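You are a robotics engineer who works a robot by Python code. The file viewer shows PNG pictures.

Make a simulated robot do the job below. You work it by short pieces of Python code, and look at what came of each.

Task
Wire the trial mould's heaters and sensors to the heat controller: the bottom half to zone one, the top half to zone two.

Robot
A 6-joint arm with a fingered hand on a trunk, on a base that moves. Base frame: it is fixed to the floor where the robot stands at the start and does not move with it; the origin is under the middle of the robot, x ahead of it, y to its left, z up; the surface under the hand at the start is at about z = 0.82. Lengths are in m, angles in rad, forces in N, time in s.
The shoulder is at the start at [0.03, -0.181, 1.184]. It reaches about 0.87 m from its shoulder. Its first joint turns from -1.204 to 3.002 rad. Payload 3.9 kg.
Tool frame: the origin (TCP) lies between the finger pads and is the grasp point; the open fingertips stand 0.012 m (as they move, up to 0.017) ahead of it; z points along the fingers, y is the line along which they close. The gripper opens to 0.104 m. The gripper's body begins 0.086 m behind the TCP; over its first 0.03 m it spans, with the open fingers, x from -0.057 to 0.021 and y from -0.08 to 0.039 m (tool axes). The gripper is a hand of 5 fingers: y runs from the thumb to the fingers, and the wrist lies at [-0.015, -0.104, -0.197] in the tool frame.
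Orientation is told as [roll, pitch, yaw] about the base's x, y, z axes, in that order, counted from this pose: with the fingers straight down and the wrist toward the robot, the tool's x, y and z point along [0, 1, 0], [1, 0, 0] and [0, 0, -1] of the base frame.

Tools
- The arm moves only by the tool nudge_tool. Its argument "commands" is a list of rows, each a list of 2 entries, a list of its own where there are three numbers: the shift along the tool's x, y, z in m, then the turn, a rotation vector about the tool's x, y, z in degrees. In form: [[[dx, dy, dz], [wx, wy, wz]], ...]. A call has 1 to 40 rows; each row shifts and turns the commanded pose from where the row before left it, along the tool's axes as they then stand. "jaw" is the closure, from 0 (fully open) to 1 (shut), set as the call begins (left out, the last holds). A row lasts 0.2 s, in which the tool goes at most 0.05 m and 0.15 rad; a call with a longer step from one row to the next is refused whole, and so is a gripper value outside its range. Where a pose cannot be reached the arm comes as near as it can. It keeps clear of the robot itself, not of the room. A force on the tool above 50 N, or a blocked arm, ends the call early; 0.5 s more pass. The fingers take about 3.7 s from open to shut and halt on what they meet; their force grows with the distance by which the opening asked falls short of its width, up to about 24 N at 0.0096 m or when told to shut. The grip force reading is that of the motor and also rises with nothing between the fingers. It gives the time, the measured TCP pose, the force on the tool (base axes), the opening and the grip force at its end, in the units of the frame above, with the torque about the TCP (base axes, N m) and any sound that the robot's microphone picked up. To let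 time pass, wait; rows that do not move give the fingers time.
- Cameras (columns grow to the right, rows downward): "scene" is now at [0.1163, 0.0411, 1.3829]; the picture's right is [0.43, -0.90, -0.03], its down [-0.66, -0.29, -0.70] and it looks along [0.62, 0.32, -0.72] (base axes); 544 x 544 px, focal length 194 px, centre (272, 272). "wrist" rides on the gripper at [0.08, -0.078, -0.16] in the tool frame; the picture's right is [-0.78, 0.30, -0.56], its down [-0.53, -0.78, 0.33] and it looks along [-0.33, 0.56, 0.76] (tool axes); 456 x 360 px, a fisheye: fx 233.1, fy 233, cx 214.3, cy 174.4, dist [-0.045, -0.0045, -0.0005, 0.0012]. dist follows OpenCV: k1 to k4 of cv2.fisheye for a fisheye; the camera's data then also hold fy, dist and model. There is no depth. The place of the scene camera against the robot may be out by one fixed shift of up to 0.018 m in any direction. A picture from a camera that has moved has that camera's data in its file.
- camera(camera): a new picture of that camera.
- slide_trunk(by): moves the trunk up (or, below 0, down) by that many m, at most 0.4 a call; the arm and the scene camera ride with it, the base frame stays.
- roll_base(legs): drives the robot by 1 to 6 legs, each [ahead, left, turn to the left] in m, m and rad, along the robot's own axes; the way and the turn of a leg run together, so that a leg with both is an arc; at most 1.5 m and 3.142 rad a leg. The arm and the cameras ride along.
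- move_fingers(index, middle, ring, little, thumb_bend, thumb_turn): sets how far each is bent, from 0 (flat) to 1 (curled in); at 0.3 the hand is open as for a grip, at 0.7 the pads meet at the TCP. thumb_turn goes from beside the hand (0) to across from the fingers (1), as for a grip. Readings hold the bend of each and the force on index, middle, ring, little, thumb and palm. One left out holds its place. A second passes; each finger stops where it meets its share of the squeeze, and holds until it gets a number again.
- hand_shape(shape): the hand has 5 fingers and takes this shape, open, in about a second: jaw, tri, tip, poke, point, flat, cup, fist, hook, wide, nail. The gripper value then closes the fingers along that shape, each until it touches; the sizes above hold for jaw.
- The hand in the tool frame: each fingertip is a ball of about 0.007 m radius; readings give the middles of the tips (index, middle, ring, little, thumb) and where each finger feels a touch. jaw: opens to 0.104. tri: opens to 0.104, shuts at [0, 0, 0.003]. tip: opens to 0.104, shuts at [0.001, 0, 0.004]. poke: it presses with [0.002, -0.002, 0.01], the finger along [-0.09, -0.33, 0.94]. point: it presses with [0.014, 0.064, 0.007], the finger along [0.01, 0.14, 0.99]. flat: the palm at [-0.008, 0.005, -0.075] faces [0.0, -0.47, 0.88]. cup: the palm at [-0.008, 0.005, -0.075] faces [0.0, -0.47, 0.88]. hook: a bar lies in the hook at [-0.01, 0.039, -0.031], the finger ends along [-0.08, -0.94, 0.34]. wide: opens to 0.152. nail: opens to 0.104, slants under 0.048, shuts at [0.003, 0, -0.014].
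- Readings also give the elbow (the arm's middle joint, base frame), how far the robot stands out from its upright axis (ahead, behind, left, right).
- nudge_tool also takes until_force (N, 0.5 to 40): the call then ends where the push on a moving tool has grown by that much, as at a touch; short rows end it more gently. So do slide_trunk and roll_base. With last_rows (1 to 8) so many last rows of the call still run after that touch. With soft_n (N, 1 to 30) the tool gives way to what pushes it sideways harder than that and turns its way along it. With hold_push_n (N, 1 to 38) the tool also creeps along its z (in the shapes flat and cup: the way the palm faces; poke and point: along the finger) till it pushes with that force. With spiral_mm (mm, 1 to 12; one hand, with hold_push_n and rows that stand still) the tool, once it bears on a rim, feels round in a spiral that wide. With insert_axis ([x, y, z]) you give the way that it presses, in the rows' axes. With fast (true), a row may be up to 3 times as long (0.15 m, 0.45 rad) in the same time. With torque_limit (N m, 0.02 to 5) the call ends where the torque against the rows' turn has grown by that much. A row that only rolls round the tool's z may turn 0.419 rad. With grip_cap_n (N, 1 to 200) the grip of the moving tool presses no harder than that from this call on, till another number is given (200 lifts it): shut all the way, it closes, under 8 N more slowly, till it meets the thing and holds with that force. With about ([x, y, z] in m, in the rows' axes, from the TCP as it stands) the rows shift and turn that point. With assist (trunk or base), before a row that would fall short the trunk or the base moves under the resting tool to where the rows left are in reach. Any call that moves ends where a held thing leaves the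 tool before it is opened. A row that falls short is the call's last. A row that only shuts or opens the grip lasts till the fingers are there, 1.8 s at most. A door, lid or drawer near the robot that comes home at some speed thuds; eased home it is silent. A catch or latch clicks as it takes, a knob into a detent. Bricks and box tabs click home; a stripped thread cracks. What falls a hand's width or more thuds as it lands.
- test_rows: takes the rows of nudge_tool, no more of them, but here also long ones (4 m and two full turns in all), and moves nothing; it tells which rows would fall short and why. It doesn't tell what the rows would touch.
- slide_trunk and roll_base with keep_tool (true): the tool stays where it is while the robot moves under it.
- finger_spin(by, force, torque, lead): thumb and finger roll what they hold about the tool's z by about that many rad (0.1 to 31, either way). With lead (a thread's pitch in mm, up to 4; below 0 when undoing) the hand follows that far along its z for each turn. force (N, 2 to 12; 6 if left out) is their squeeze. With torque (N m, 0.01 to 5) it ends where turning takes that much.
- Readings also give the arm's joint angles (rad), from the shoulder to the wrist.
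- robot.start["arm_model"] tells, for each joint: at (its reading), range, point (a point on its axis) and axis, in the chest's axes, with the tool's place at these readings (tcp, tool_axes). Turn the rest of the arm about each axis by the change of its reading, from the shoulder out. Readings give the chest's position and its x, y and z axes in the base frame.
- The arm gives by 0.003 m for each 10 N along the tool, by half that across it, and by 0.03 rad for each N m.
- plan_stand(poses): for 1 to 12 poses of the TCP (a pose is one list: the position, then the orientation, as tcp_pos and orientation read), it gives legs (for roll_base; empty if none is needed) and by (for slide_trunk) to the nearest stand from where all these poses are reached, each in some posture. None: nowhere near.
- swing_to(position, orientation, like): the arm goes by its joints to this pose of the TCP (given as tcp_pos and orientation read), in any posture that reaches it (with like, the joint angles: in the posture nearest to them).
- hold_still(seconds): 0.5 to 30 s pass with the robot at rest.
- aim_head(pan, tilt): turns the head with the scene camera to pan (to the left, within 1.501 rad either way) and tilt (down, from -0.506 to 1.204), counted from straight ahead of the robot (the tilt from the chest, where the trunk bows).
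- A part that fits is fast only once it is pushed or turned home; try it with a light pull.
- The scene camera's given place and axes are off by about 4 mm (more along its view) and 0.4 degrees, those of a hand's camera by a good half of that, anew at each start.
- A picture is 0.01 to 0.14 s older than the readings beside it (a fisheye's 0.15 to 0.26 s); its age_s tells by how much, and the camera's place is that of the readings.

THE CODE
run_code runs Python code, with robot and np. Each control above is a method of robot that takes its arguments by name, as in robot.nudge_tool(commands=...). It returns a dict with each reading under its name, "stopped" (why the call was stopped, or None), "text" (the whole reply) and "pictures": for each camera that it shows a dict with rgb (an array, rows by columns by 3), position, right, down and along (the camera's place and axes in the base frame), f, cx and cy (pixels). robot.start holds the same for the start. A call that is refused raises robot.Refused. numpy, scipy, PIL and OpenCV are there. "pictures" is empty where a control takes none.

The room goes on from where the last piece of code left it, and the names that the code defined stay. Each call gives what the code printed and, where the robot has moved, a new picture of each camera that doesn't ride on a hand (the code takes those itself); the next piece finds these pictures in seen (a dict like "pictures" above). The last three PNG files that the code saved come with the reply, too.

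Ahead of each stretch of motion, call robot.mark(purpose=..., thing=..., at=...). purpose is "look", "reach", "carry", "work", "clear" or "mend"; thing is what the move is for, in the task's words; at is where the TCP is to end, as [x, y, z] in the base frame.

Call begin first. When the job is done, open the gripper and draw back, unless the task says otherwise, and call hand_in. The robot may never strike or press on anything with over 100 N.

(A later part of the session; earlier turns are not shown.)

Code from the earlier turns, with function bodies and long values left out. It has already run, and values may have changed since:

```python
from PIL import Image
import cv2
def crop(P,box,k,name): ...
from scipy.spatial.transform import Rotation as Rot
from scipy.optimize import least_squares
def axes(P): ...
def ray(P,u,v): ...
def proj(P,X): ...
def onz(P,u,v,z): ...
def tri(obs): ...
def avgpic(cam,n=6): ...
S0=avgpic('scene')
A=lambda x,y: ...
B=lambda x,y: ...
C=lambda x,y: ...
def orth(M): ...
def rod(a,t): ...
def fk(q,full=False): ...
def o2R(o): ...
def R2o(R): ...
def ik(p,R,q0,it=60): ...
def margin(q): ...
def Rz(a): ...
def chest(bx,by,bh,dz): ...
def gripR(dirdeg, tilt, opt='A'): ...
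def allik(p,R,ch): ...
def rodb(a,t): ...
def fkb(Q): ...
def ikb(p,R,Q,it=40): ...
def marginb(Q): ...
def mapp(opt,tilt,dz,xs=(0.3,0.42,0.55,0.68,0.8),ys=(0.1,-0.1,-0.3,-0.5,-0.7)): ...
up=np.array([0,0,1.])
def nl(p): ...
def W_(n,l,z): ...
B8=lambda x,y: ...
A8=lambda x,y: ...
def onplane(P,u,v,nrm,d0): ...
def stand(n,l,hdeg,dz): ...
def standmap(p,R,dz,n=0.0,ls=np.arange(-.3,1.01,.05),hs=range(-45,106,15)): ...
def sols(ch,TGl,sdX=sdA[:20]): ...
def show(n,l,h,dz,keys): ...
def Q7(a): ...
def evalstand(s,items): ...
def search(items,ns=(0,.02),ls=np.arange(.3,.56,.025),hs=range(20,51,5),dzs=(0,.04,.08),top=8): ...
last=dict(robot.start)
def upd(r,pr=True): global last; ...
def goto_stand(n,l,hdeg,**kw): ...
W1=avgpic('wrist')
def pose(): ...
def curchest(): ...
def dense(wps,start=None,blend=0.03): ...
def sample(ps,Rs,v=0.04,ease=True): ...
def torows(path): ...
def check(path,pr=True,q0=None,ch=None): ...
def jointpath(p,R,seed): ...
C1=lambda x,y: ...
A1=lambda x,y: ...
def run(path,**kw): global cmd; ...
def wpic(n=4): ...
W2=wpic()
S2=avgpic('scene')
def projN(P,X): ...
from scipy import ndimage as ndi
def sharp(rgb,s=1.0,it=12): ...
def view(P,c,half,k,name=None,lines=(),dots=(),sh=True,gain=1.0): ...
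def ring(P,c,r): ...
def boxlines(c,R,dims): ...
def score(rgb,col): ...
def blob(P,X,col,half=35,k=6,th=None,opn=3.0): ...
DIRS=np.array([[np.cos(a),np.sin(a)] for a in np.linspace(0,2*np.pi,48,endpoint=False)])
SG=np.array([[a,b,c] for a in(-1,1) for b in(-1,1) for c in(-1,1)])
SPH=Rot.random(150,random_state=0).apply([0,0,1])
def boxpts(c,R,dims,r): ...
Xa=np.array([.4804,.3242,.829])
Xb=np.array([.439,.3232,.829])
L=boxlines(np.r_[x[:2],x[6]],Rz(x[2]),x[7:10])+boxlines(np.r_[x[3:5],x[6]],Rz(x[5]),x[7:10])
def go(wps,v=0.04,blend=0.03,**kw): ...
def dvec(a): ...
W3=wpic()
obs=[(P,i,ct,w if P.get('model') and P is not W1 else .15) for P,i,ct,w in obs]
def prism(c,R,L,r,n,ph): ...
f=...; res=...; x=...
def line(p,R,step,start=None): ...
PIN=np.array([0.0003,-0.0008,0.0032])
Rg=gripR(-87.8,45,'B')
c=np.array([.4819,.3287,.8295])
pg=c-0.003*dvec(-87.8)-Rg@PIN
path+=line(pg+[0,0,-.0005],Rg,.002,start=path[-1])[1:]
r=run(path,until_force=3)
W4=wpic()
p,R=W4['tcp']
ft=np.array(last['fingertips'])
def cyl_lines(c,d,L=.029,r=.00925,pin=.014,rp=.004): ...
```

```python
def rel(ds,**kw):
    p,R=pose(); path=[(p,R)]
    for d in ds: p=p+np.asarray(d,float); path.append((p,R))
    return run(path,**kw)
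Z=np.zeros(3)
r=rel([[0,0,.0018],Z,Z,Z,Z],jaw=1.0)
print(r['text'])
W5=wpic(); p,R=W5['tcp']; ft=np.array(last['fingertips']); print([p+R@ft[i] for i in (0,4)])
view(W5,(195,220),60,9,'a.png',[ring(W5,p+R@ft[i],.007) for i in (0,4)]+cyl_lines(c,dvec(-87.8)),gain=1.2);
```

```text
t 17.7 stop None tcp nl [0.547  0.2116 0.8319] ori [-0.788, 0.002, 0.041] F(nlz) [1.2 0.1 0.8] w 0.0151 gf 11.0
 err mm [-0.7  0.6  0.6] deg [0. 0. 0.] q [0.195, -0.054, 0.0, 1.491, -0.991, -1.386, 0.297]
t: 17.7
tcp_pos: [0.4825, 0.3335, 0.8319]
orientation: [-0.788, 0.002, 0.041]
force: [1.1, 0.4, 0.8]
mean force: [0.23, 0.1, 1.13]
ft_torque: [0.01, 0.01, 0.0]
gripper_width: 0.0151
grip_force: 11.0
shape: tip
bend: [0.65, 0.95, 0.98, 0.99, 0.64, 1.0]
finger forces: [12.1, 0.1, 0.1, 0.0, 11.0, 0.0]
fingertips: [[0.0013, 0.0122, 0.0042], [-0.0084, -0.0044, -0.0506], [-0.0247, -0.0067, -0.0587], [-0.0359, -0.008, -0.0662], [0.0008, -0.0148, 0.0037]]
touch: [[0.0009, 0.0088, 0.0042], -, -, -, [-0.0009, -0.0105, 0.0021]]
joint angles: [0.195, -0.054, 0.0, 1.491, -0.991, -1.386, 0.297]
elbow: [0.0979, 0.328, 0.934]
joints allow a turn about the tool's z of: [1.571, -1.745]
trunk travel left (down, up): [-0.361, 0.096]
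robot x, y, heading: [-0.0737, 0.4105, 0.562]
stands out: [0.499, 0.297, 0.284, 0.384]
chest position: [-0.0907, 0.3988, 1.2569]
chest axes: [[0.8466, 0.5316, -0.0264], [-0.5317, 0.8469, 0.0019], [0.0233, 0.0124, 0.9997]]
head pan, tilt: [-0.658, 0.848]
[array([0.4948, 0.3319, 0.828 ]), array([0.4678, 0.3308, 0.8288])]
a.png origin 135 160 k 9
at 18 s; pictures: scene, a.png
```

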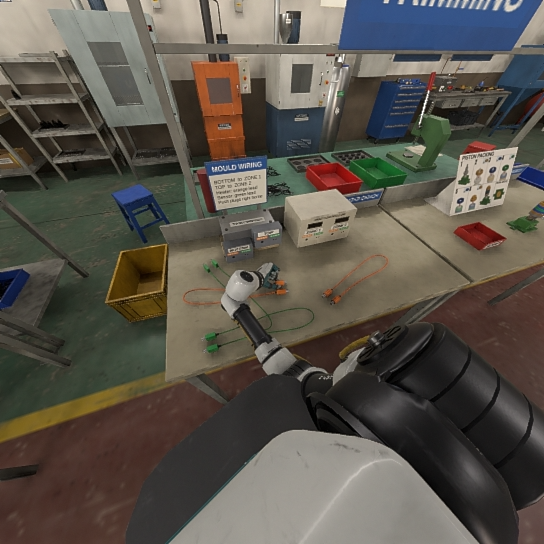

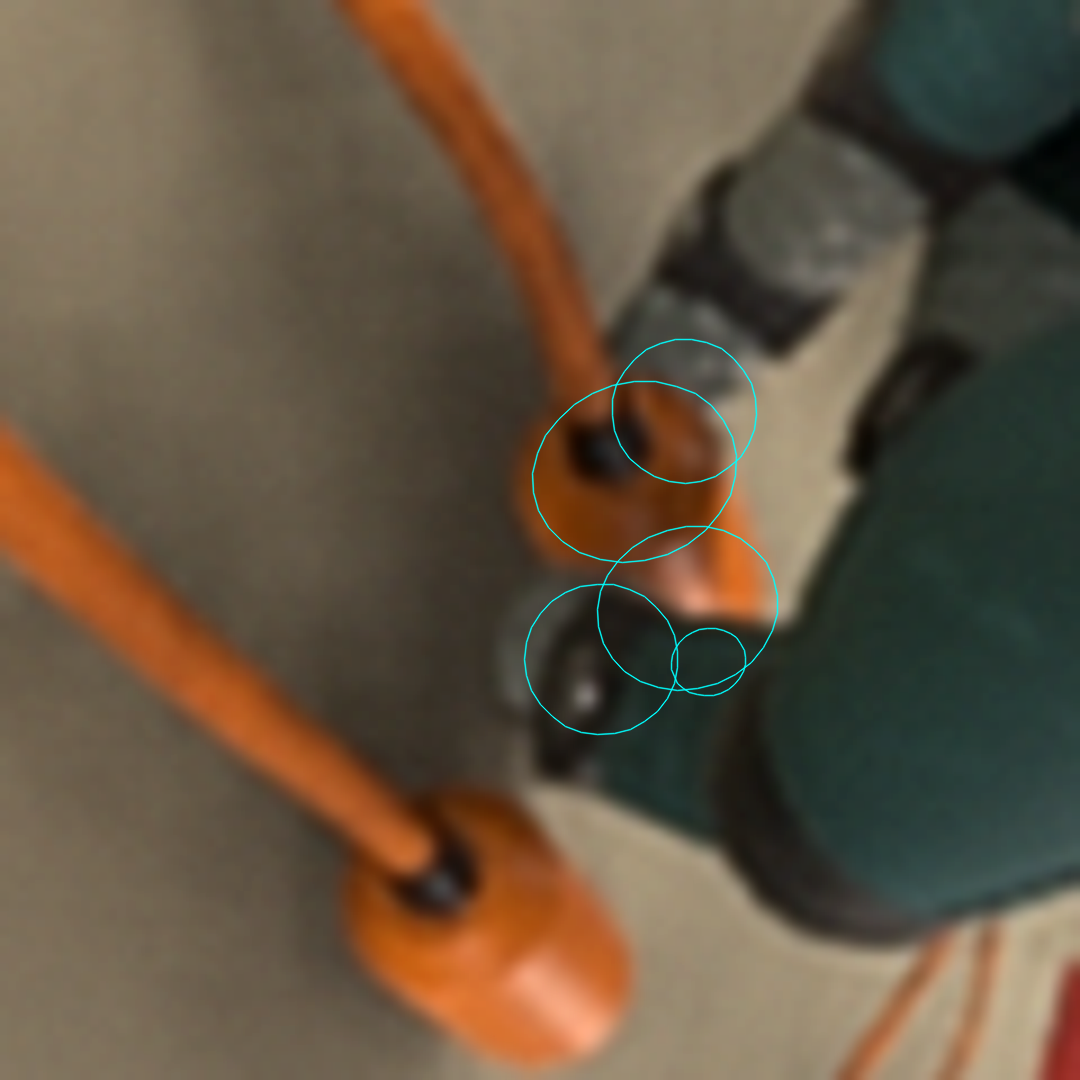

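```python
p,R=pose(); plug_t=(R.T@(c-p),R.T@dvec(-87.8)); print(plug_t)
RB=gripR(13.5,45,'B')
robot.mark(purpose='carry',thing='orange heater plug to the mould bottom half',at=W_(.688,.343,.864).tolist())
go([(p+[0,0,.04],R),(W_(.62,.335,.93),RB)],v=0.035)
print(last['finger forces'],last['fingertips'],last.get('touch'))
W6=wpic(); S6=avgpic('scene')
crop(W6,(0,0,456,360),2.5,'a.png')
p,R=W6['tcp']
view(W6,(190,215),60,9,'b.png',cyl_lines(p+R@plug_t[0],R@plug_t[1]),gain=1.3)
view(S6,p,45,11,'c.png',cyl_lines(p+R@plug_t[0],R@plug_t[1]),gain=1.2);
```

```text
(array([-0.0017, -0.0008,  0.0051]), array([-0.7053, -0.0026,  0.7089]))
rows 16 worst e 0.0002 margin 0.31 maxdq 0.18 end q [ 0.18  0.39  2.    0.72 -1.19 -1.31]
t 18.9 stop None tcp nl [0.5548 0.2219 0.8767] ori [-0.786, 0.0, 0.21] F(nlz) [-0.7  0.3 -0.3] w 0.0155 gf 10.5
 err mm [ -65.2 -113.1  -53.3] deg [ -0.03  -0.03 -91.47] q [0.178, -0.08, 0.0, 1.674, -0.937, -1.347, 0.051]
[9.4, 0.1, 0.0, 0.1, 9.3, 0.1] [[0.0013, 0.0122, 0.0042], [-0.0087, -0.0022, -0.0583], [-0.0253, -0.0044, -0.065], [-0.037, -0.0059, -0.0701], [0.0003, -0.0166, 0.003]] [[0.0002, 0.0082, 0.0028], None, None, None, [-0.0002, -0.0097, 0.002]]
b.png origin 130 155 k 9
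c.png origin 228 229 k 11
at 19 s; pictures: scene, a.png, b.png, c.png
```

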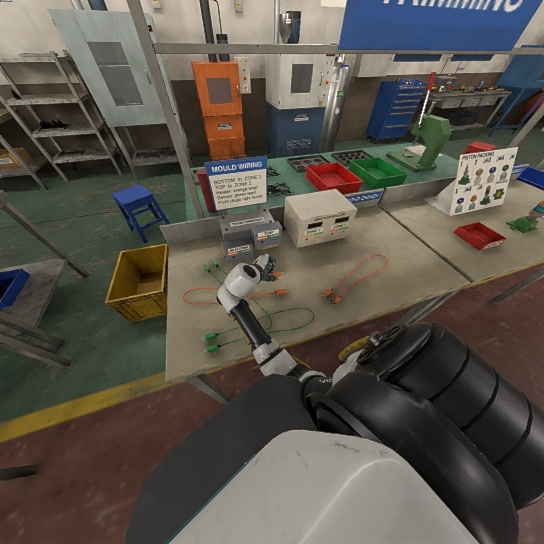

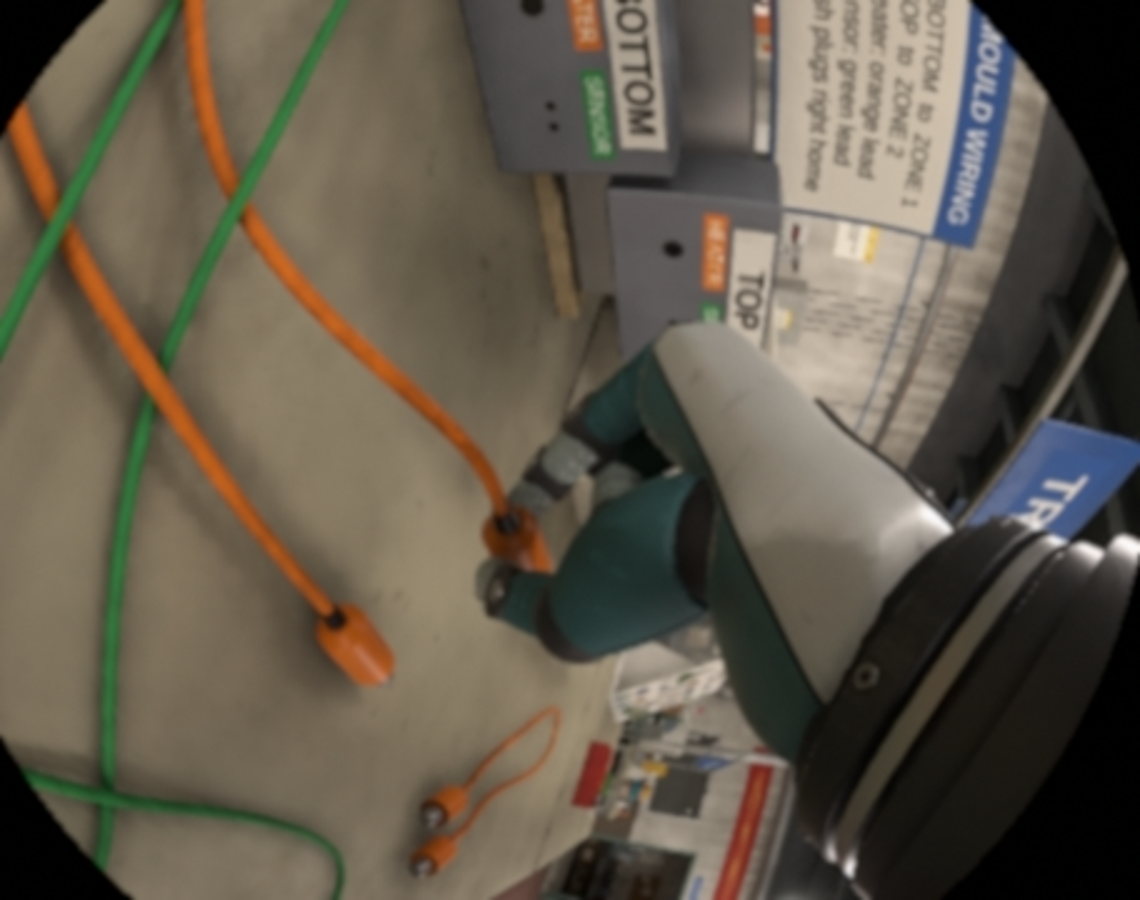

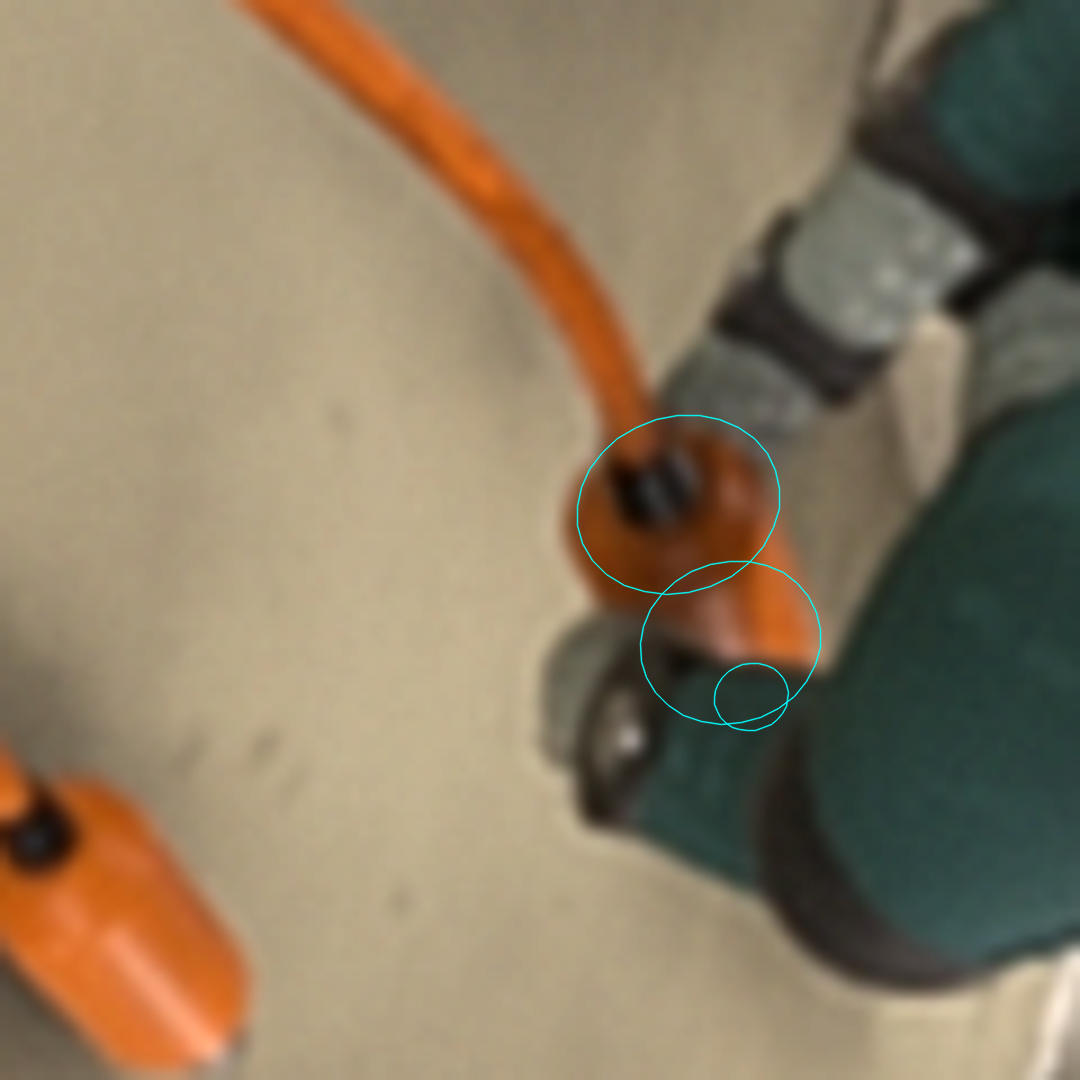

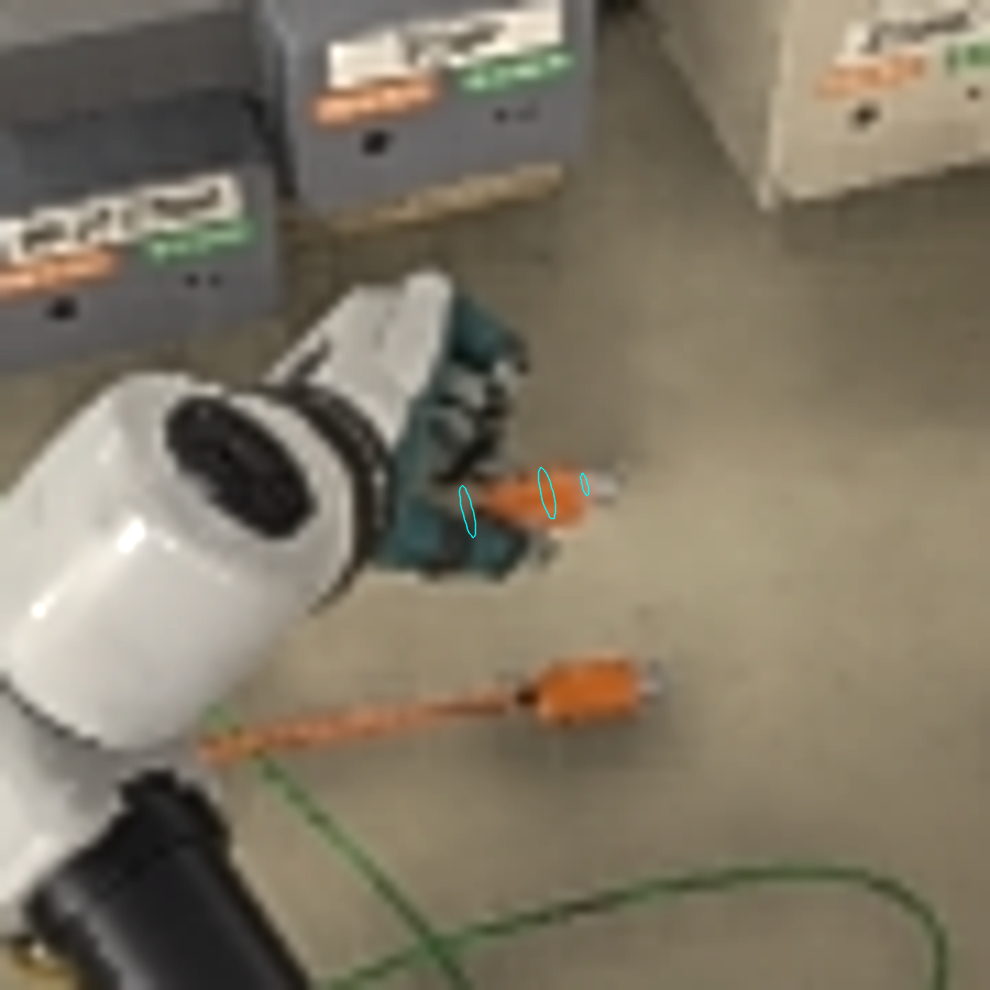

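```python
print(last['text'])
path=sample(*dense([(W_(.62,.335,.93),RB)]),v=0.035); check(path); print(robot.test_rows(commands=torows(path))['text'])
```

```text
t: 18.9
tcp_pos: [0.4877, 0.3453, 0.8767]
orientation: [-0.786, 0.0, 0.21]
force: [-0.7, 0.1, -0.3]
ft_torque: [0.01, 0.0, -0.01]
gripper_width: 0.0155
grip_force: 10.5
shape: tip
bend: [0.65, 1.0, 1.0, 1.0, 0.64, 1.0]
finger forces: [9.4, 0.1, 0.0, 0.1, 9.3, 0.1]
fingertips: [[0.0013, 0.0122, 0.0042], [-0.0087, -0.0022, -0.0583], [-0.0253, -0.0044, -0.065], [-0.037, -0.0059, -0.0701], [0.0003, -0.0166, 0.003]]
touch: [[0.0002, 0.0082, 0.0028], -, -, -, [-0.0002, -0.0097, 0.002]]
joint angles: [0.178, -0.08, 0.0, 1.674, -0.937, -1.347, 0.051]
elbow: [0.0885, 0.333, 0.9352]
out of reach, approached as far as the arm can: row 4 (row 4: the arm would meet the robot's body; short by 0.009 m and 0.105 rad)
joints allow a turn about the tool's z of: [0.0, -1.396]
trunk travel left (down, up): [-0.361, 0.096]
robot x, y, heading: [-0.0737, 0.4105, 0.562]
stands out: [0.501, 0.297, 0.284, 0.372]
chest position: [-0.0906, 0.3989, 1.2569]
chest axes: [[0.8466, 0.5316, -0.0265], [-0.5317, 0.8469, 0.0019], [0.0234, 0.0125, 0.9996]]
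head pan, tilt: [-0.658, 0.848]
[0.555 0.222 0.877] [ 0.18 -0.07  1.66 -0.93 -1.34  0.06] e0.0000 m0.33 elb [0.17 0.3  0.94] wr [0.45 0.35 1.03]
[0.556 0.225 0.878] [ 0.17 -0.08  1.68 -0.92 -1.32  0.02] e0.0000 m0.32 elb [0.16 0.3  0.93] wr [0.45 0.35 1.03]
[0.56  0.231 0.881] [ 0.15 -0.08  1.73 -0.87 -1.27 -0.06] e0.0000 m0.32 elb [0.16 0.3  0.93] wr [0.44 0.35 1.03]
[0.566 0.241 0.886] [ 0.13 -0.09  1.79 -0.8  -1.2  -0.19] e0.0000 m0.31 elb [0.15 0.3  0.93] wr [0.43 0.34 1.04]
[0.571 0.25  0.89 ] [ 0.11 -0.08  1.84 -0.69 -1.15 -0.33] e0.0000 m0.32 elb [0.14 0.29 0.93] wr [0.43 0.33 1.04]
[0.577 0.26  0.894] [ 0.09 -0.07  1.9  -0.57 -1.12 -0.46] e0.0000 m0.33 elb [0.14 0.29 0.93] wr [0.42 0.32 1.04]
[0.582 0.269 0.899] [ 0.08 -0.04  1.95 -0.44 -1.11 -0.6 ] e0.0000 m0.36 elb [0.14 0.28 0.93] wr [0.42 0.31 1.05]
[0.587 0.278 0.903] [ 0.08 -0.    1.99 -0.29 -1.11 -0.73] e0.0000 m0.40 elb [0.14 0.27 0.93] wr [0.42 0.3  1.05]
[0.593 0.288 0.908] [ 0.08  0.05  2.02 -0.13 -1.12 -0.84] e0.0000 m0.45 elb [0.15 0.25 0.93] wr [0.43 0.29 1.06]
[0.598 0.297 0.912] [ 0.08  0.11  2.05  0.04 -1.13 -0.94] e0.0000 m0.47 elb [0.16 0.23 0.93] wr [0.43 0.27 1.06]
[0.604 0.307 0.917] [ 0.09  0.18  2.06  0.21 -1.15 -1.02] e0.0000 m0.46 elb [0.17 0.21 0.93] wr [0.44 0.26 1.07]
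[0.609 0.316 0.921] [ 0.11  0.26  2.05  0.38 -1.16 -1.11] e0.0000 m0.46 elb [0.18 0.19 0.94] wr [0.46 0.25 1.07]
[0.615 0.326 0.926] [ 0.14  0.33  2.04  0.55 -1.17 -1.2 ] e0.0000 m0.48 elb [0.19 0.17 0.95] wr [0.47 0.24 1.08]
[0.618 0.332 0.929] [ 0.17  0.37  2.01  0.67 -1.18 -1.28] e0.0000 m0.50 elb [0.21 0.16 0.96] wr [0.49 0.23 1.08]
[0.62  0.335 0.93 ] [ 0.18  0.39  2.    0.72 -1.19 -1.31] e0.0000 m0.51 elb [0.21 0.16 0.96] wr [0.49 0.23 1.08]
rows 14 worst e 0.0000 margin 0.31 maxdq 0.17 end q [ 0.18  0.39  2.    0.72 -1.19 -1.31]
would fall short: row 2, 3, 4, 5 (row 2: the arm would meet the robot's body; short by 0.008 m and 0.087 rad; another posture of the arm reaches the last pose; with assist the robot looks for a place from which the rows are in reach)
fingertips at the last pose, as now bent (base frame): [[0.524, 0.484, 0.926], [0.491, 0.461, 0.977], [0.498, 0.46, 0.994], [0.503, 0.46, 1.006], [0.53, 0.456, 0.928]]
at 19 s; pictures: scene
```

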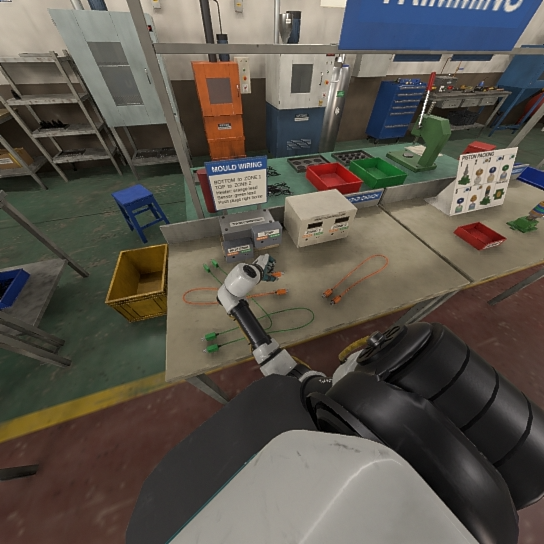

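```python
def ok(path):
    t=robot.test_rows(commands=torows(path))['text'].split('\n')[0]
    if not t.startswith('every'): print('TEST:',t)
    return t.startswith('every')
KNOWN=set(robot.start.keys())|{'touch','mean force',"joints allow a turn about the tool's z of"}
def run(path,test=True,**kw):
    global cmd
    if test: assert ok(path)
    r=upd(robot.nudge_tool(commands=torows(path),**kw)); cmd=path[-1]
    p,R=pose(); print(' err mm',np.round(nl(p-cmd[0])*1000,1),'deg',np.round(np.degrees(nl(Rot.from_matrix(R@cmd[1].T).as_rotvec())),2),'q',r['joint angles'],'ff',r['finger forces'],('meanF %s'%np.round(nl(np.array(r['mean force'])),1) if 'mean force' in r else ''))
    for ln in r['text'].split('\n'):
        if ln.split(':')[0] not in KNOWN: print(' !!',ln)
    return r
path=sample(*dense([(W_(.595,.235,.905),gripR(-45,45,'B')),(W_(.625,.335,.93),RB)],blend=.12),v=0.035); check(path)
run(path)
print(last['fingertips'],last.get('touch'))
W7=wpic(); S7=avgpic('scene')
crop(W7,(0,0,456,360),2.5,'a.png')
p,R=W7['tcp']
view(W7,(190,215),60,9,'b.png',cyl_lines(p+R@plug_t[0],R@plug_t[1]),gain=1.3)
view(S7,p,45,11,'c.png',cyl_lines(p+R@plug_t[0],R@plug_t[1]),gain=1.2);
```

```text
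[0.555 0.222 0.877] [ 0.18 -0.07  1.66 -0.93 -1.34  0.06] e0.0000 m0.33 elb [0.17 0.3  0.94] wr [0.45 0.35 1.03]
[0.558 0.223 0.879] [ 0.17 -0.07  1.68 -0.91 -1.32  0.02] e0.0000 m0.33 elb [0.16 0.3  0.93] wr [0.45 0.35 1.03]
[0.564 0.225 0.883] [ 0.16 -0.06  1.73 -0.85 -1.28 -0.07] e0.0000 m0.34 elb [0.16 0.29 0.93] wr [0.45 0.34 1.03]
[0.573 0.228 0.89 ] [ 0.14 -0.04  1.79 -0.75 -1.22 -0.19] e0.0000 m0.36 elb [0.16 0.28 0.93] wr [0.44 0.33 1.04]
[0.583 0.231 0.896] [ 0.12 -0.    1.84 -0.62 -1.18 -0.32] e0.0000 m0.40 elb [0.16 0.27 0.93] wr [0.44 0.31 1.05]
[0.591 0.236 0.902] [ 0.11  0.04  1.9  -0.48 -1.16 -0.44] e0.0000 m0.44 elb [0.16 0.26 0.93] wr [0.44 0.3  1.05]
[0.597 0.245 0.907] [ 0.1   0.07  1.94 -0.34 -1.14 -0.57] e0.0000 m0.47 elb [0.16 0.25 0.93] wr [0.44 0.29 1.06]
[0.602 0.257 0.91 ] [ 0.09  0.1   1.98 -0.21 -1.13 -0.68] e0.0000 m0.51 elb [0.16 0.23 0.93] wr [0.44 0.28 1.06]
[0.605 0.27  0.914] [ 0.09  0.14  2.01 -0.06 -1.13 -0.8 ] e0.0000 m0.50 elb [0.16 0.22 0.93] wr [0.44 0.27 1.06]
[0.609 0.283 0.917] [ 0.1   0.19  2.03  0.09 -1.13 -0.9 ] e0.0000 m0.48 elb [0.17 0.21 0.93] wr [0.45 0.26 1.07]
[0.613 0.296 0.92 ] [ 0.11  0.24  2.04  0.25 -1.14 -1.  ] e0.0000 m0.47 elb [0.18 0.19 0.94] wr [0.45 0.25 1.07]
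[0.617 0.309 0.923] [ 0.13  0.29  2.03  0.41 -1.15 -1.1 ] e0.0000 m0.48 elb [0.19 0.18 0.94] wr [0.47 0.24 1.07]
[0.621 0.322 0.927] [ 0.15  0.34  2.02  0.57 -1.16 -1.2 ] e0.0000 m0.50 elb [0.2  0.17 0.95] wr [0.48 0.24 1.08]
[0.624 0.331 0.929] [ 0.18  0.37  2.    0.68 -1.18 -1.28] e0.0000 m0.52 elb [0.21 0.16 0.96] wr [0.49 0.23 1.08]
[0.625 0.335 0.93 ] [ 0.19  0.39  1.98  0.73 -1.19 -1.32] e0.0000 m0.53 elb [0.21 0.16 0.96] wr [0.5  0.23 1.08]
rows 14 worst e 0.0000 margin 0.33 maxdq 0.16 end q [ 0.19  0.39  1.98  0.73 -1.19 -1.32]
t 22.2 stop None tcp nl [0.6242 0.3365 0.9299] ori [-0.782, 0.006, 1.803] F(nlz) [ 0.  -0.8 -0.6] w 0.0154 gf 10.4
 err mm [-0.8  1.5 -0.1] deg [-0.34  0.2  -0.2 ] q [0.197, 0.374, 0.0, 1.995, 0.71, -1.204, -1.311] ff [9.5, 0.0, 0.0, 0.0, 9.4, 0.0] 
[[0.0013, 0.0122, 0.0042], [-0.0077, -0.0017, -0.0598], [-0.0259, -0.0041, -0.066], [-0.0372, -0.0057, -0.0714], [0.001, -0.0156, 0.0017]] [[0.0, 0.0075, 0.0027], None, None, None, [0.0, -0.0101, 0.0018]]
b.png origin 130 155 k 9
c.png origin 193 214 k 11
at 22 s; pictures: scene, a.png, b.png, c.png
```

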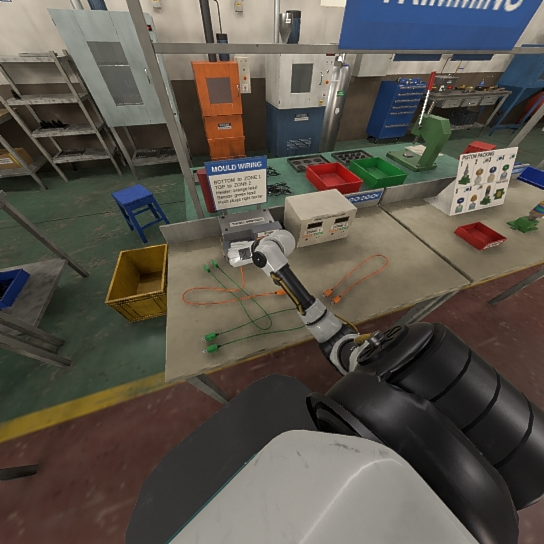

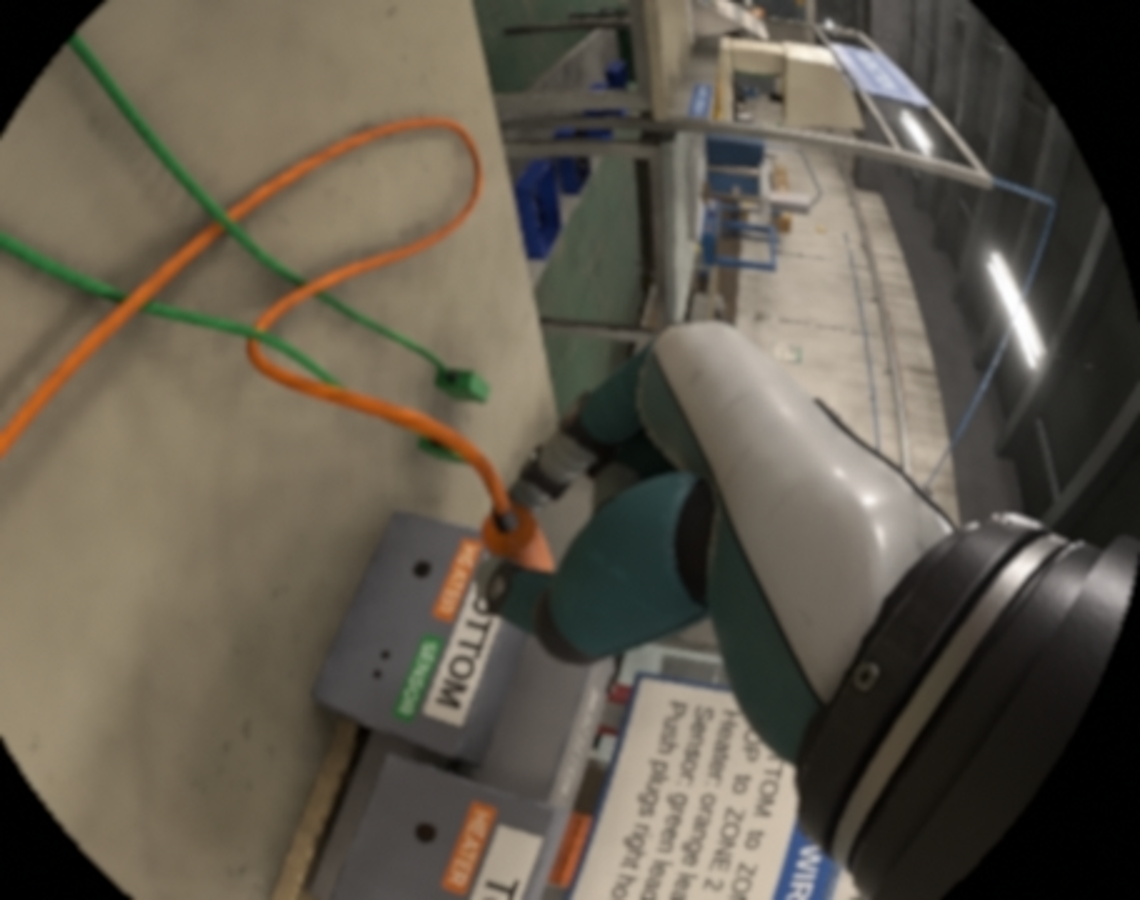

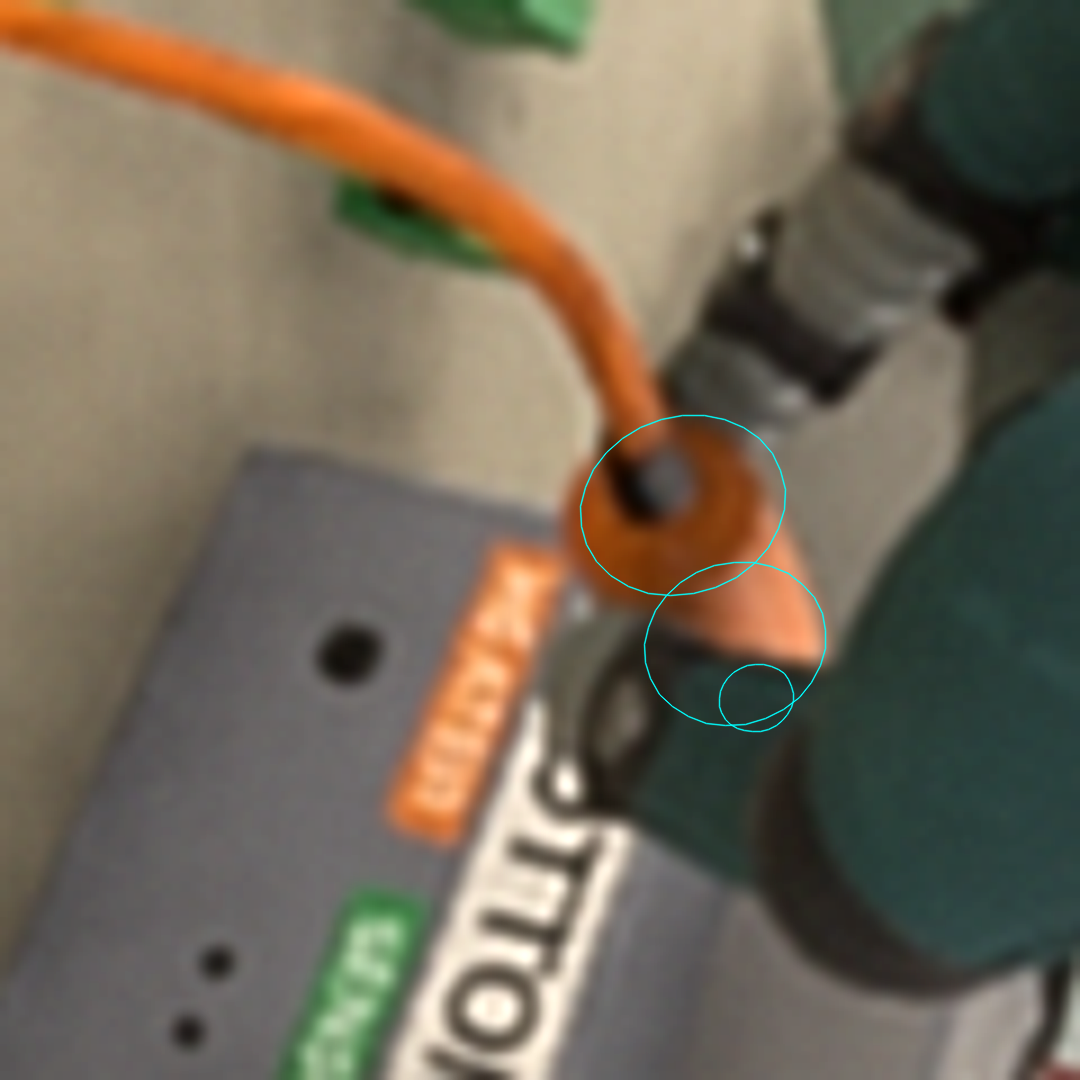

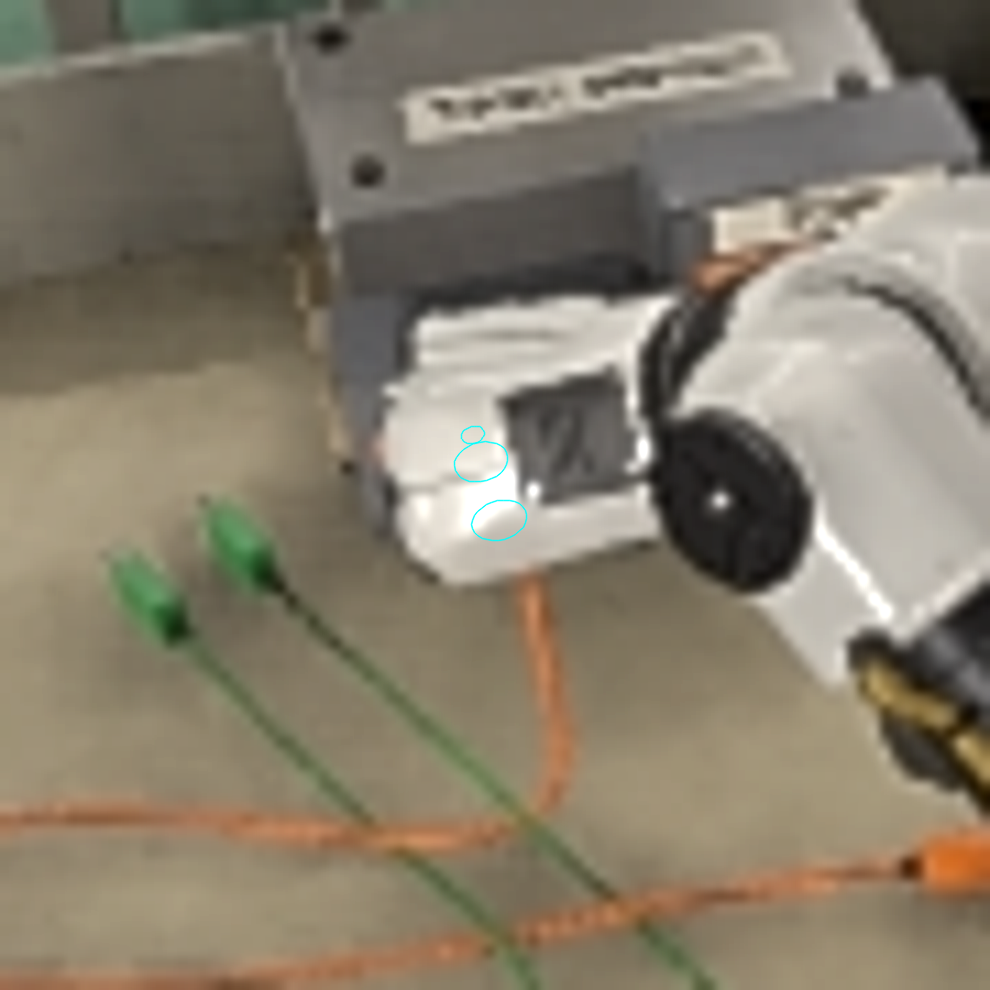

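```python
def darkspot(P,u0,rad,search=4):
    g=P['rgb'].astype(float).mean(2); s=max(0.8,rad*0.6)
    dog=ndi.gaussian_filter(g,s*2)-ndi.gaussian_filter(g,s)
    yy,xx=np.mgrid[:g.shape[0],:g.shape[1]]; xx=xx+.5; yy=yy+.5
    m=np.hypot(xx-u0[0],yy-u0[1])<=search
    if not m.any(): return None,0
    i=np.argmax(np.where(m,dog,-1e9)); u=np.array([xx.flat[i],yy.flat[i]])
    for _ in range(4):
        d=np.hypot(xx-u[0],yy-u[1]); bg=np.median(g[(d>rad+1.5)&(d<rad+3)]); mm=d<=rad+1.7; dep=bg-g[mm].min()
        w=np.clip(bg-g[mm]-0.25*dep,0,0.55*dep)
        if w.sum()<=0: return None,0
        u=np.array([(w*xx[mm]).sum(),(w*yy[mm]).sum()])/w.sum()
    return u,dep/bg
LM={}; OBS=[]; VIEWS={}
def addobs(vn,P,k,u0=None,search=4):
    VIEWS[vn]=P; X=LM[k]; rad=(0.0045 if k.endswith('h') else 0.002)*P['f']/np.linalg.norm(X-P['position'])
    if u0 is None: u0=proj(corr(P),X)
    u,q=darkspot(P,u0,rad,search)
    if u is None or q<0.12: print('  miss',vn,k,u0,q); return
    OBS[:]=[o for o in OBS if not(o[0]==vn and o[1]==k)]
    OBS.append((vn,k,u)); print('  ',vn,k,np.round(u,1),'d',np.round(u-u0,1),'q%.2f'%q)
EXT={'w':np.zeros(6),'s':np.zeros(6)}
def corr(P,ext=None,dv=None):
    e=EXT['w' if P.get('model') else 's'] if ext is None else ext
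    M=axes(P); pos=P['position']+M@e[:3]; M=M@Rot.from_rotvec(e[3:]).as_matrix()
    if dv is not None:
        Rv=Rot.from_rotvec(dv[3:]).as_matrix(); pos=pos+dv[:3]; M=Rv@M
    Q=dict(P); Q.update(position=pos,right=M[:,0],down=M[:,1],along=M[:,2]); return Q
def bundle(pr=True):
    vs=sorted({o[0] for o in OBS}); ks=sorted({o[1] for o in OBS})
    grp={v:([ks.index(o[1]) for o in OBS if o[0]==v],np.array([o[2] for o in OBS if o[0]==v])) for v in vs}
    X0=np.array([LM[k] for k in ks])
    def unpack(x): return x[:6]*([.002]*3+[.004]*3),x[6:12]*([.01]*3+[.007]*3),x[12:12+6*len(vs)].reshape(-1,6)*([.0007]*3+[.002]*3),X0+x[12+6*len(vs):].reshape(-1,3)*.02
    def res(x):
        ew,es,dv,X=unpack(x); out=[]
        for i,v in enumerate(vs):
            P=VIEWS[v]; out.append(((projN(corr(P,ew if P.get('model') else es,dv[i]),X[grp[v][0]])-grp[v][1])/0.25).ravel())
        return np.concatenate(out+[x])
    f=least_squares(res,np.zeros(12+6*len(vs)+3*len(ks))); ew,es,dv,X=unpack(f.x)
    sd=np.sqrt(np.diag(np.linalg.inv(f.jac.T@f.jac)))
    EXT['w']=ew;EXT['s']=es
    global DV; DV=dict(zip(vs,dv))
    for k,x in zip(ks,X): LM[k]=x
    print('rms px %.2f max %.2f'%(np.sqrt(np.mean(f.fun[:2*len(OBS)]**2))*.25,np.abs(f.fun[:2*len(OBS)]).max()*.25),'ew',ew*1000,'sd',np.round(sd[:6],2),'es',es*1000)
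    if pr:
        for k,x,s in zip(ks,X,sd[12+6*len(vs):].reshape(-1,3)): print(k,nl(x),np.round(s*20,1))
for k,(l,z) in dict(bh=(.345,.862),bs1=(.294,.862),bs2=(.284,.862),th=(.217,.911),ts1=(.166,.911),ts2=(.156,.911),z1h=(.007,.87)).items(): LM[k]=W_(.709,l,z)
for vn,P,d in (('W2',W2,dict(bs1=(401,45),bs2=(409,63),th=(552,160),ts1=(574,233),ts2=(579,247),z1h=(566,384))),
               ('W6',W6,dict(bs1=(550,106),bs2=(554,127),th=(673,248))),
               ('W7',W7,dict(bh=(422,569),bs1=(385,655),bs2=(378,674),th=(426,832)))):
    for k,u in d.items(): addobs(vn,P,k,np.array(u)/2.5,2)
addobs('S0',S0,'bh',A8(152,367)[1:],1.5);addobs('S0',S0,'th',A8(370,316)[1:],1.5);addobs('S0',S0,'z1h',A8(786,427)[1:],1.5)
addobs('S6',S6,'bh',(228+63/11,229+308/11),1.5);addobs('S6',S6,'th',(228+375/11,229+142/11),1.5);addobs('S6',S6,'z1h',(228+865/11,229+115/11),1.5)
bundle()
for vn,P in (('W3',W3),('W4',W4),('W5',W5)):
    for k in ('bs1','bs2','th','ts1','ts2'): addobs(vn,P,k,None,3)
bundle(); print({k:np.round(v*1000,1) for k,v in DV.items()})
for P in (W2,W3,W4,W5,W6,W7):
    p,R=P['tcp']; print(R.T@(P['position']-p),R.T@P['along'],R.T@P['right'])
```

```text
W2 bs1 [160.2  18.1] d [-0.2  0.1] q0.50
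   W2 bs2 [163.7  25.4] d [0.1 0.2] q0.50
   W2 th [221.  64.] d [ 0.2 -0. ] q0.73
   W2 ts1 [229.9  93.3] d [0.3 0.1] q0.34
   W2 ts2 [231.5  98.8] d [-0.1  0. ] q0.33
   W2 z1h [226.6 153.8] d [0.2 0.2] q0.56
   W6 bs1 [220.2  42.5] d [0.2 0.1] q0.54
   W6 bs2 [221.6  50.8] d [0. 0.] q0.55
   W6 th [269.2  99.8] d [0.  0.6] q0.81
   W7 bh [168.8 227.7] d [-0.   0.1] q0.75
   W7 bs1 [154.1 262. ] d [0.1 0. ] q0.46
   W7 bs2 [150.9 269.8] d [-0.3  0.2] q0.47
   W7 th [170.3 333.1] d [-0.1  0.3] q0.72
   S0 bh [229. 251.] d [0.  0.1] q0.65
   S0 th [256.2 244.6] d [-0.1  0.1] q0.74
   S0 z1h [308.3 258.5] d [0.  0.2] q0.80
   S6 bh [233.8 257.1] d [0.  0.1] q0.70
   S6 th [262.1 242. ] d [0.  0.1] q0.67
   S6 z1h [306.8 239.6] d [0.2 0.2] q0.68
rms px 0.05 max 0.18 ew [ 1.0691  2.05    1.7827 -2.0296  1.189   1.7861] sd [0.91 0.63 0.6  0.9  0.71 0.74] es [-0.5988 -0.0216  3.8794 -0.2589 -4.4056 -0.9391]
bh [0.7177 0.3482 0.8518] [2.9 2.1 2.8]
bs1 [0.7176 0.298  0.8515] [2.3 1.2 2.5]
bs2 [0.7177 0.287  0.8514] [2.3 1.2 2.5]
th [0.7164 0.2208 0.9035] [2.3 1.4 2.2]
ts1 [0.7129 0.1728 0.9048] [16.4  9.8  6.2]
ts2 [0.7127 0.1623 0.9047] [16.2 10.3  6.1]
z1h [0.7137 0.0096 0.8627] [3.  2.9 2.6]
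   W3 bs1 [226.7   6. ] d [ 1.1 -0.7] q0.57
   W3 bs2 [228.7  15. ] d [ 1.1 -0.6] q0.58
   W3 th [284.3  65.9] d [ 1.  -0.6] q0.80
   W3 ts1 [284.3  96.7] d [-0.  -0.8] q0.41
   W3 ts2 [284.3 102.5] d [ 0.1 -0.7] q0.37
   W4 bs1 [258.7  13. ] d [ 0.5 -0.5] q0.58
   W4 bs2 [259.9  22.1] d [ 0.5 -0.5] q0.58
   W4 th [309.3  76.4] d [ 0.3 -0.1] q0.66
   W4 ts1 [305.9 106.3] d [-0.8 -0.5] q0.37
   W4 ts2 [305.1 111.9] d [-0.9 -0.4] q0.33
   W5 bs1 [257.   12.6] d [-0.4 -1.3] q0.60
   W5 bs2 [258.1  21.7] d [-0.4 -1.4] q0.60
   W5 th [307.9  75.7] d [-0.5 -1.5] q0.64
   W5 ts1 [304.7 105.7] d [-1.4 -1.7] q0.41
   W5 ts2 [304.  111.5] d [-1.3 -1.5] q0.38
rms px 0.05 max 0.18 ew [ 0.5739  1.9484  2.2973 -1.7681  1.217   1.541 ] sd [0.91 0.6  0.51 0.9  0.61 0.71] es [-0.5643  0.0074  3.8567 -0.2123 -4.6503 -1.2748]
bh [0.7185 0.3486 0.8512] [2.7 2.1 2.6]
bs1 [0.718  0.2983 0.8511] [1.6 1.2 2.1]
bs2 [0.7181 0.2873 0.851 ] [1.6 1.2 2.1]
th [0.7171 0.221  0.903 ] [1.7 1.2 2. ]
ts1 [0.7165 0.1703 0.903 ] [2.1 1.7 2.1]
ts2 [0.7162 0.1595 0.903 ] [2.2 1.8 2.1]
z1h [0.7146 0.0096 0.862 ] [2.7 2.5 2.5]
{'S0': array([ 0.1, -0.3,  0. , -1.1, -0.6, -1.8]), 'S6': array([ 0.1,  0.3, -0.1,  1.6,  0. ,  2. ]), 'W2': array([ 0.1,  0.5,  0.1, -0. , -0.2,  1. ]), 'W3': array([-0.2, -0. , -0.6,  0.7,  1.1, -0.4]), 'W4': array([ 0.3, -0.1, -0.2, -0.6,  0.5,  0.6]), 'W5': array([-0.4, -0.5,  0.4, -0.3, -0.9, -1.5]), 'W6': array([-0. , -0.2,  0.3,  0.3, -0.8, -0.7]), 'W7': array([ 0. ,  0.3, -0. ,  0.2, -0. ,  0.5])}
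[ 0.0809 -0.0796 -0.1594] [-0.3326  0.5555  0.762 ] [-0.7762  0.2976 -0.5558]
[ 0.0802 -0.0789 -0.16  ] [-0.3339  0.5575  0.76  ] [-0.7742  0.2979 -0.5586]
[ 0.0799 -0.0796 -0.1615] [-0.3334  0.5539  0.763 ] [-0.7764  0.2979 -0.5554]
[ 0.0808 -0.0776 -0.16  ] [-0.3335  0.5548  0.7624] [-0.7755  0.2983 -0.5562]
[ 0.0807 -0.079  -0.1601] [-0.3347  0.5561  0.7607] [-0.7744  0.2976 -0.5584]
[ 0.0805 -0.0786 -0.159 ] [-0.3348  0.5561  0.7607] [-0.7764  0.2947 -0.5571]
at 22 s; pictures: none, as the robot has not moved
```

```python
def cv(vn): return corr(VIEWS[vn],None,DV[vn])
obs=[(cv(v),i,blob(cv(v),X,'o',opn=5)) for v in ('W2','W3') for i,X in enumerate((np.array([.482,.328,.829]),np.array([.44,.326,.829])))]+[(cv('W6'),1,blob(cv('W6'),np.array([.44,.326,.829]),'o',opn=5))]
def res(x):
    return np.concatenate([(projN(P,prism(np.r_[x[3*i:3*i+2],x[6]],Rz(x[3*i+2]),x[7],x[8]/2,32,0))@DIRS.T).max(0)-(ct@DIRS.T).max(0) for P,i,ct in obs])
f=least_squares(res,[.482,.328,-1.54,.44,.326,-1.5,.829,.03,.018],x_scale=[.001,.001,.05]*2+[.001]*3,diff_step=1e-4,loss='soft_l1',f_scale=.3); x=f.x
print(x,np.degrees(x[[2,5]]),np.sqrt(np.mean(f.fun**2)))
o2b_fit=(np.r_[x[3:5],x[6]],np.degrees(x[5]))
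Ws=(W2,W3,W4,W5,W6,W7)
CAMT=np.mean([P['tcp'][1].T@(P['position']-P['tcp'][0]) for P in Ws],0); CAMR=orth(np.mean([P['tcp'][1].T@axes(P) for P in Ws],0))
def toolcam(P):
    Q=dict(P); Q.update(position=CAMT,right=CAMR[:,0],down=CAMR[:,1],along=CAMR[:,2]); return corr(Q)
def camtcp(Pc):
    T=toolcam(Pc); R=axes(Pc)@axes(T).T; return Pc['position']-R@T['position'],R
p5,R5=camtcp(cv('W5')); plug_t=(R5.T@(np.r_[x[:2],x[6]]-p5),R5.T@dvec(np.degrees(x[2]))); print(plug_t)
def cyl_lines(c,d,L=x[7],r=x[8]/2,pin=.012,rp=.004):
    a=np.cross(d,up); a/=np.linalg.norm(a); b=np.cross(a,d); t=np.linspace(0,2*np.pi,30)[:,None]; ci=np.cos(t)*a+np.sin(t)*b
    return [c-L/2*d+r*ci,c+L/2*d+r*ci,c+(L/2+pin)*d+rp*ci,c-(L/2+.008)*d+.0035*ci]
a=view(toolcam(W5),(207,215),25,11,None,cyl_lines(*plug_t),gain=1.3); b=view(toolcam(W7),(207,215),25,11,None,cyl_lines(*plug_t),gain=1.3)
c_=view(cv('W2'),np.r_[x[:2],x[6]],25,11,None,cyl_lines(np.r_[x[:2],x[6]],dvec(np.degrees(x[2]))),gain=1.3); d_=view(cv('W6'),o2b_fit[0],25,11,None,cyl_lines(o2b_fit[0],dvec(o2b_fit[1])),gain=1.3)
Image.fromarray(np.vstack([np.hstack([a,b]),np.hstack([c_,d_])])).save('a.png')
print(nl(camtcp(cv('W7'))[0]),nl(W7['tcp'][0]))
```

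```text
[ 0.4822  0.3247 -1.5326  0.4397  0.3219 -1.5216  0.8289  0.0277  0.0186] [-87.8138 -87.1829] 0.7986892869699245
(array([-0.0037, -0.0012,  0.0082]), array([-0.7053, -0.0006,  0.7089]))
[0.625  0.3372 0.9293] [0.6242 0.3365 0.9299]
at 22 s; pictures: a.png
```

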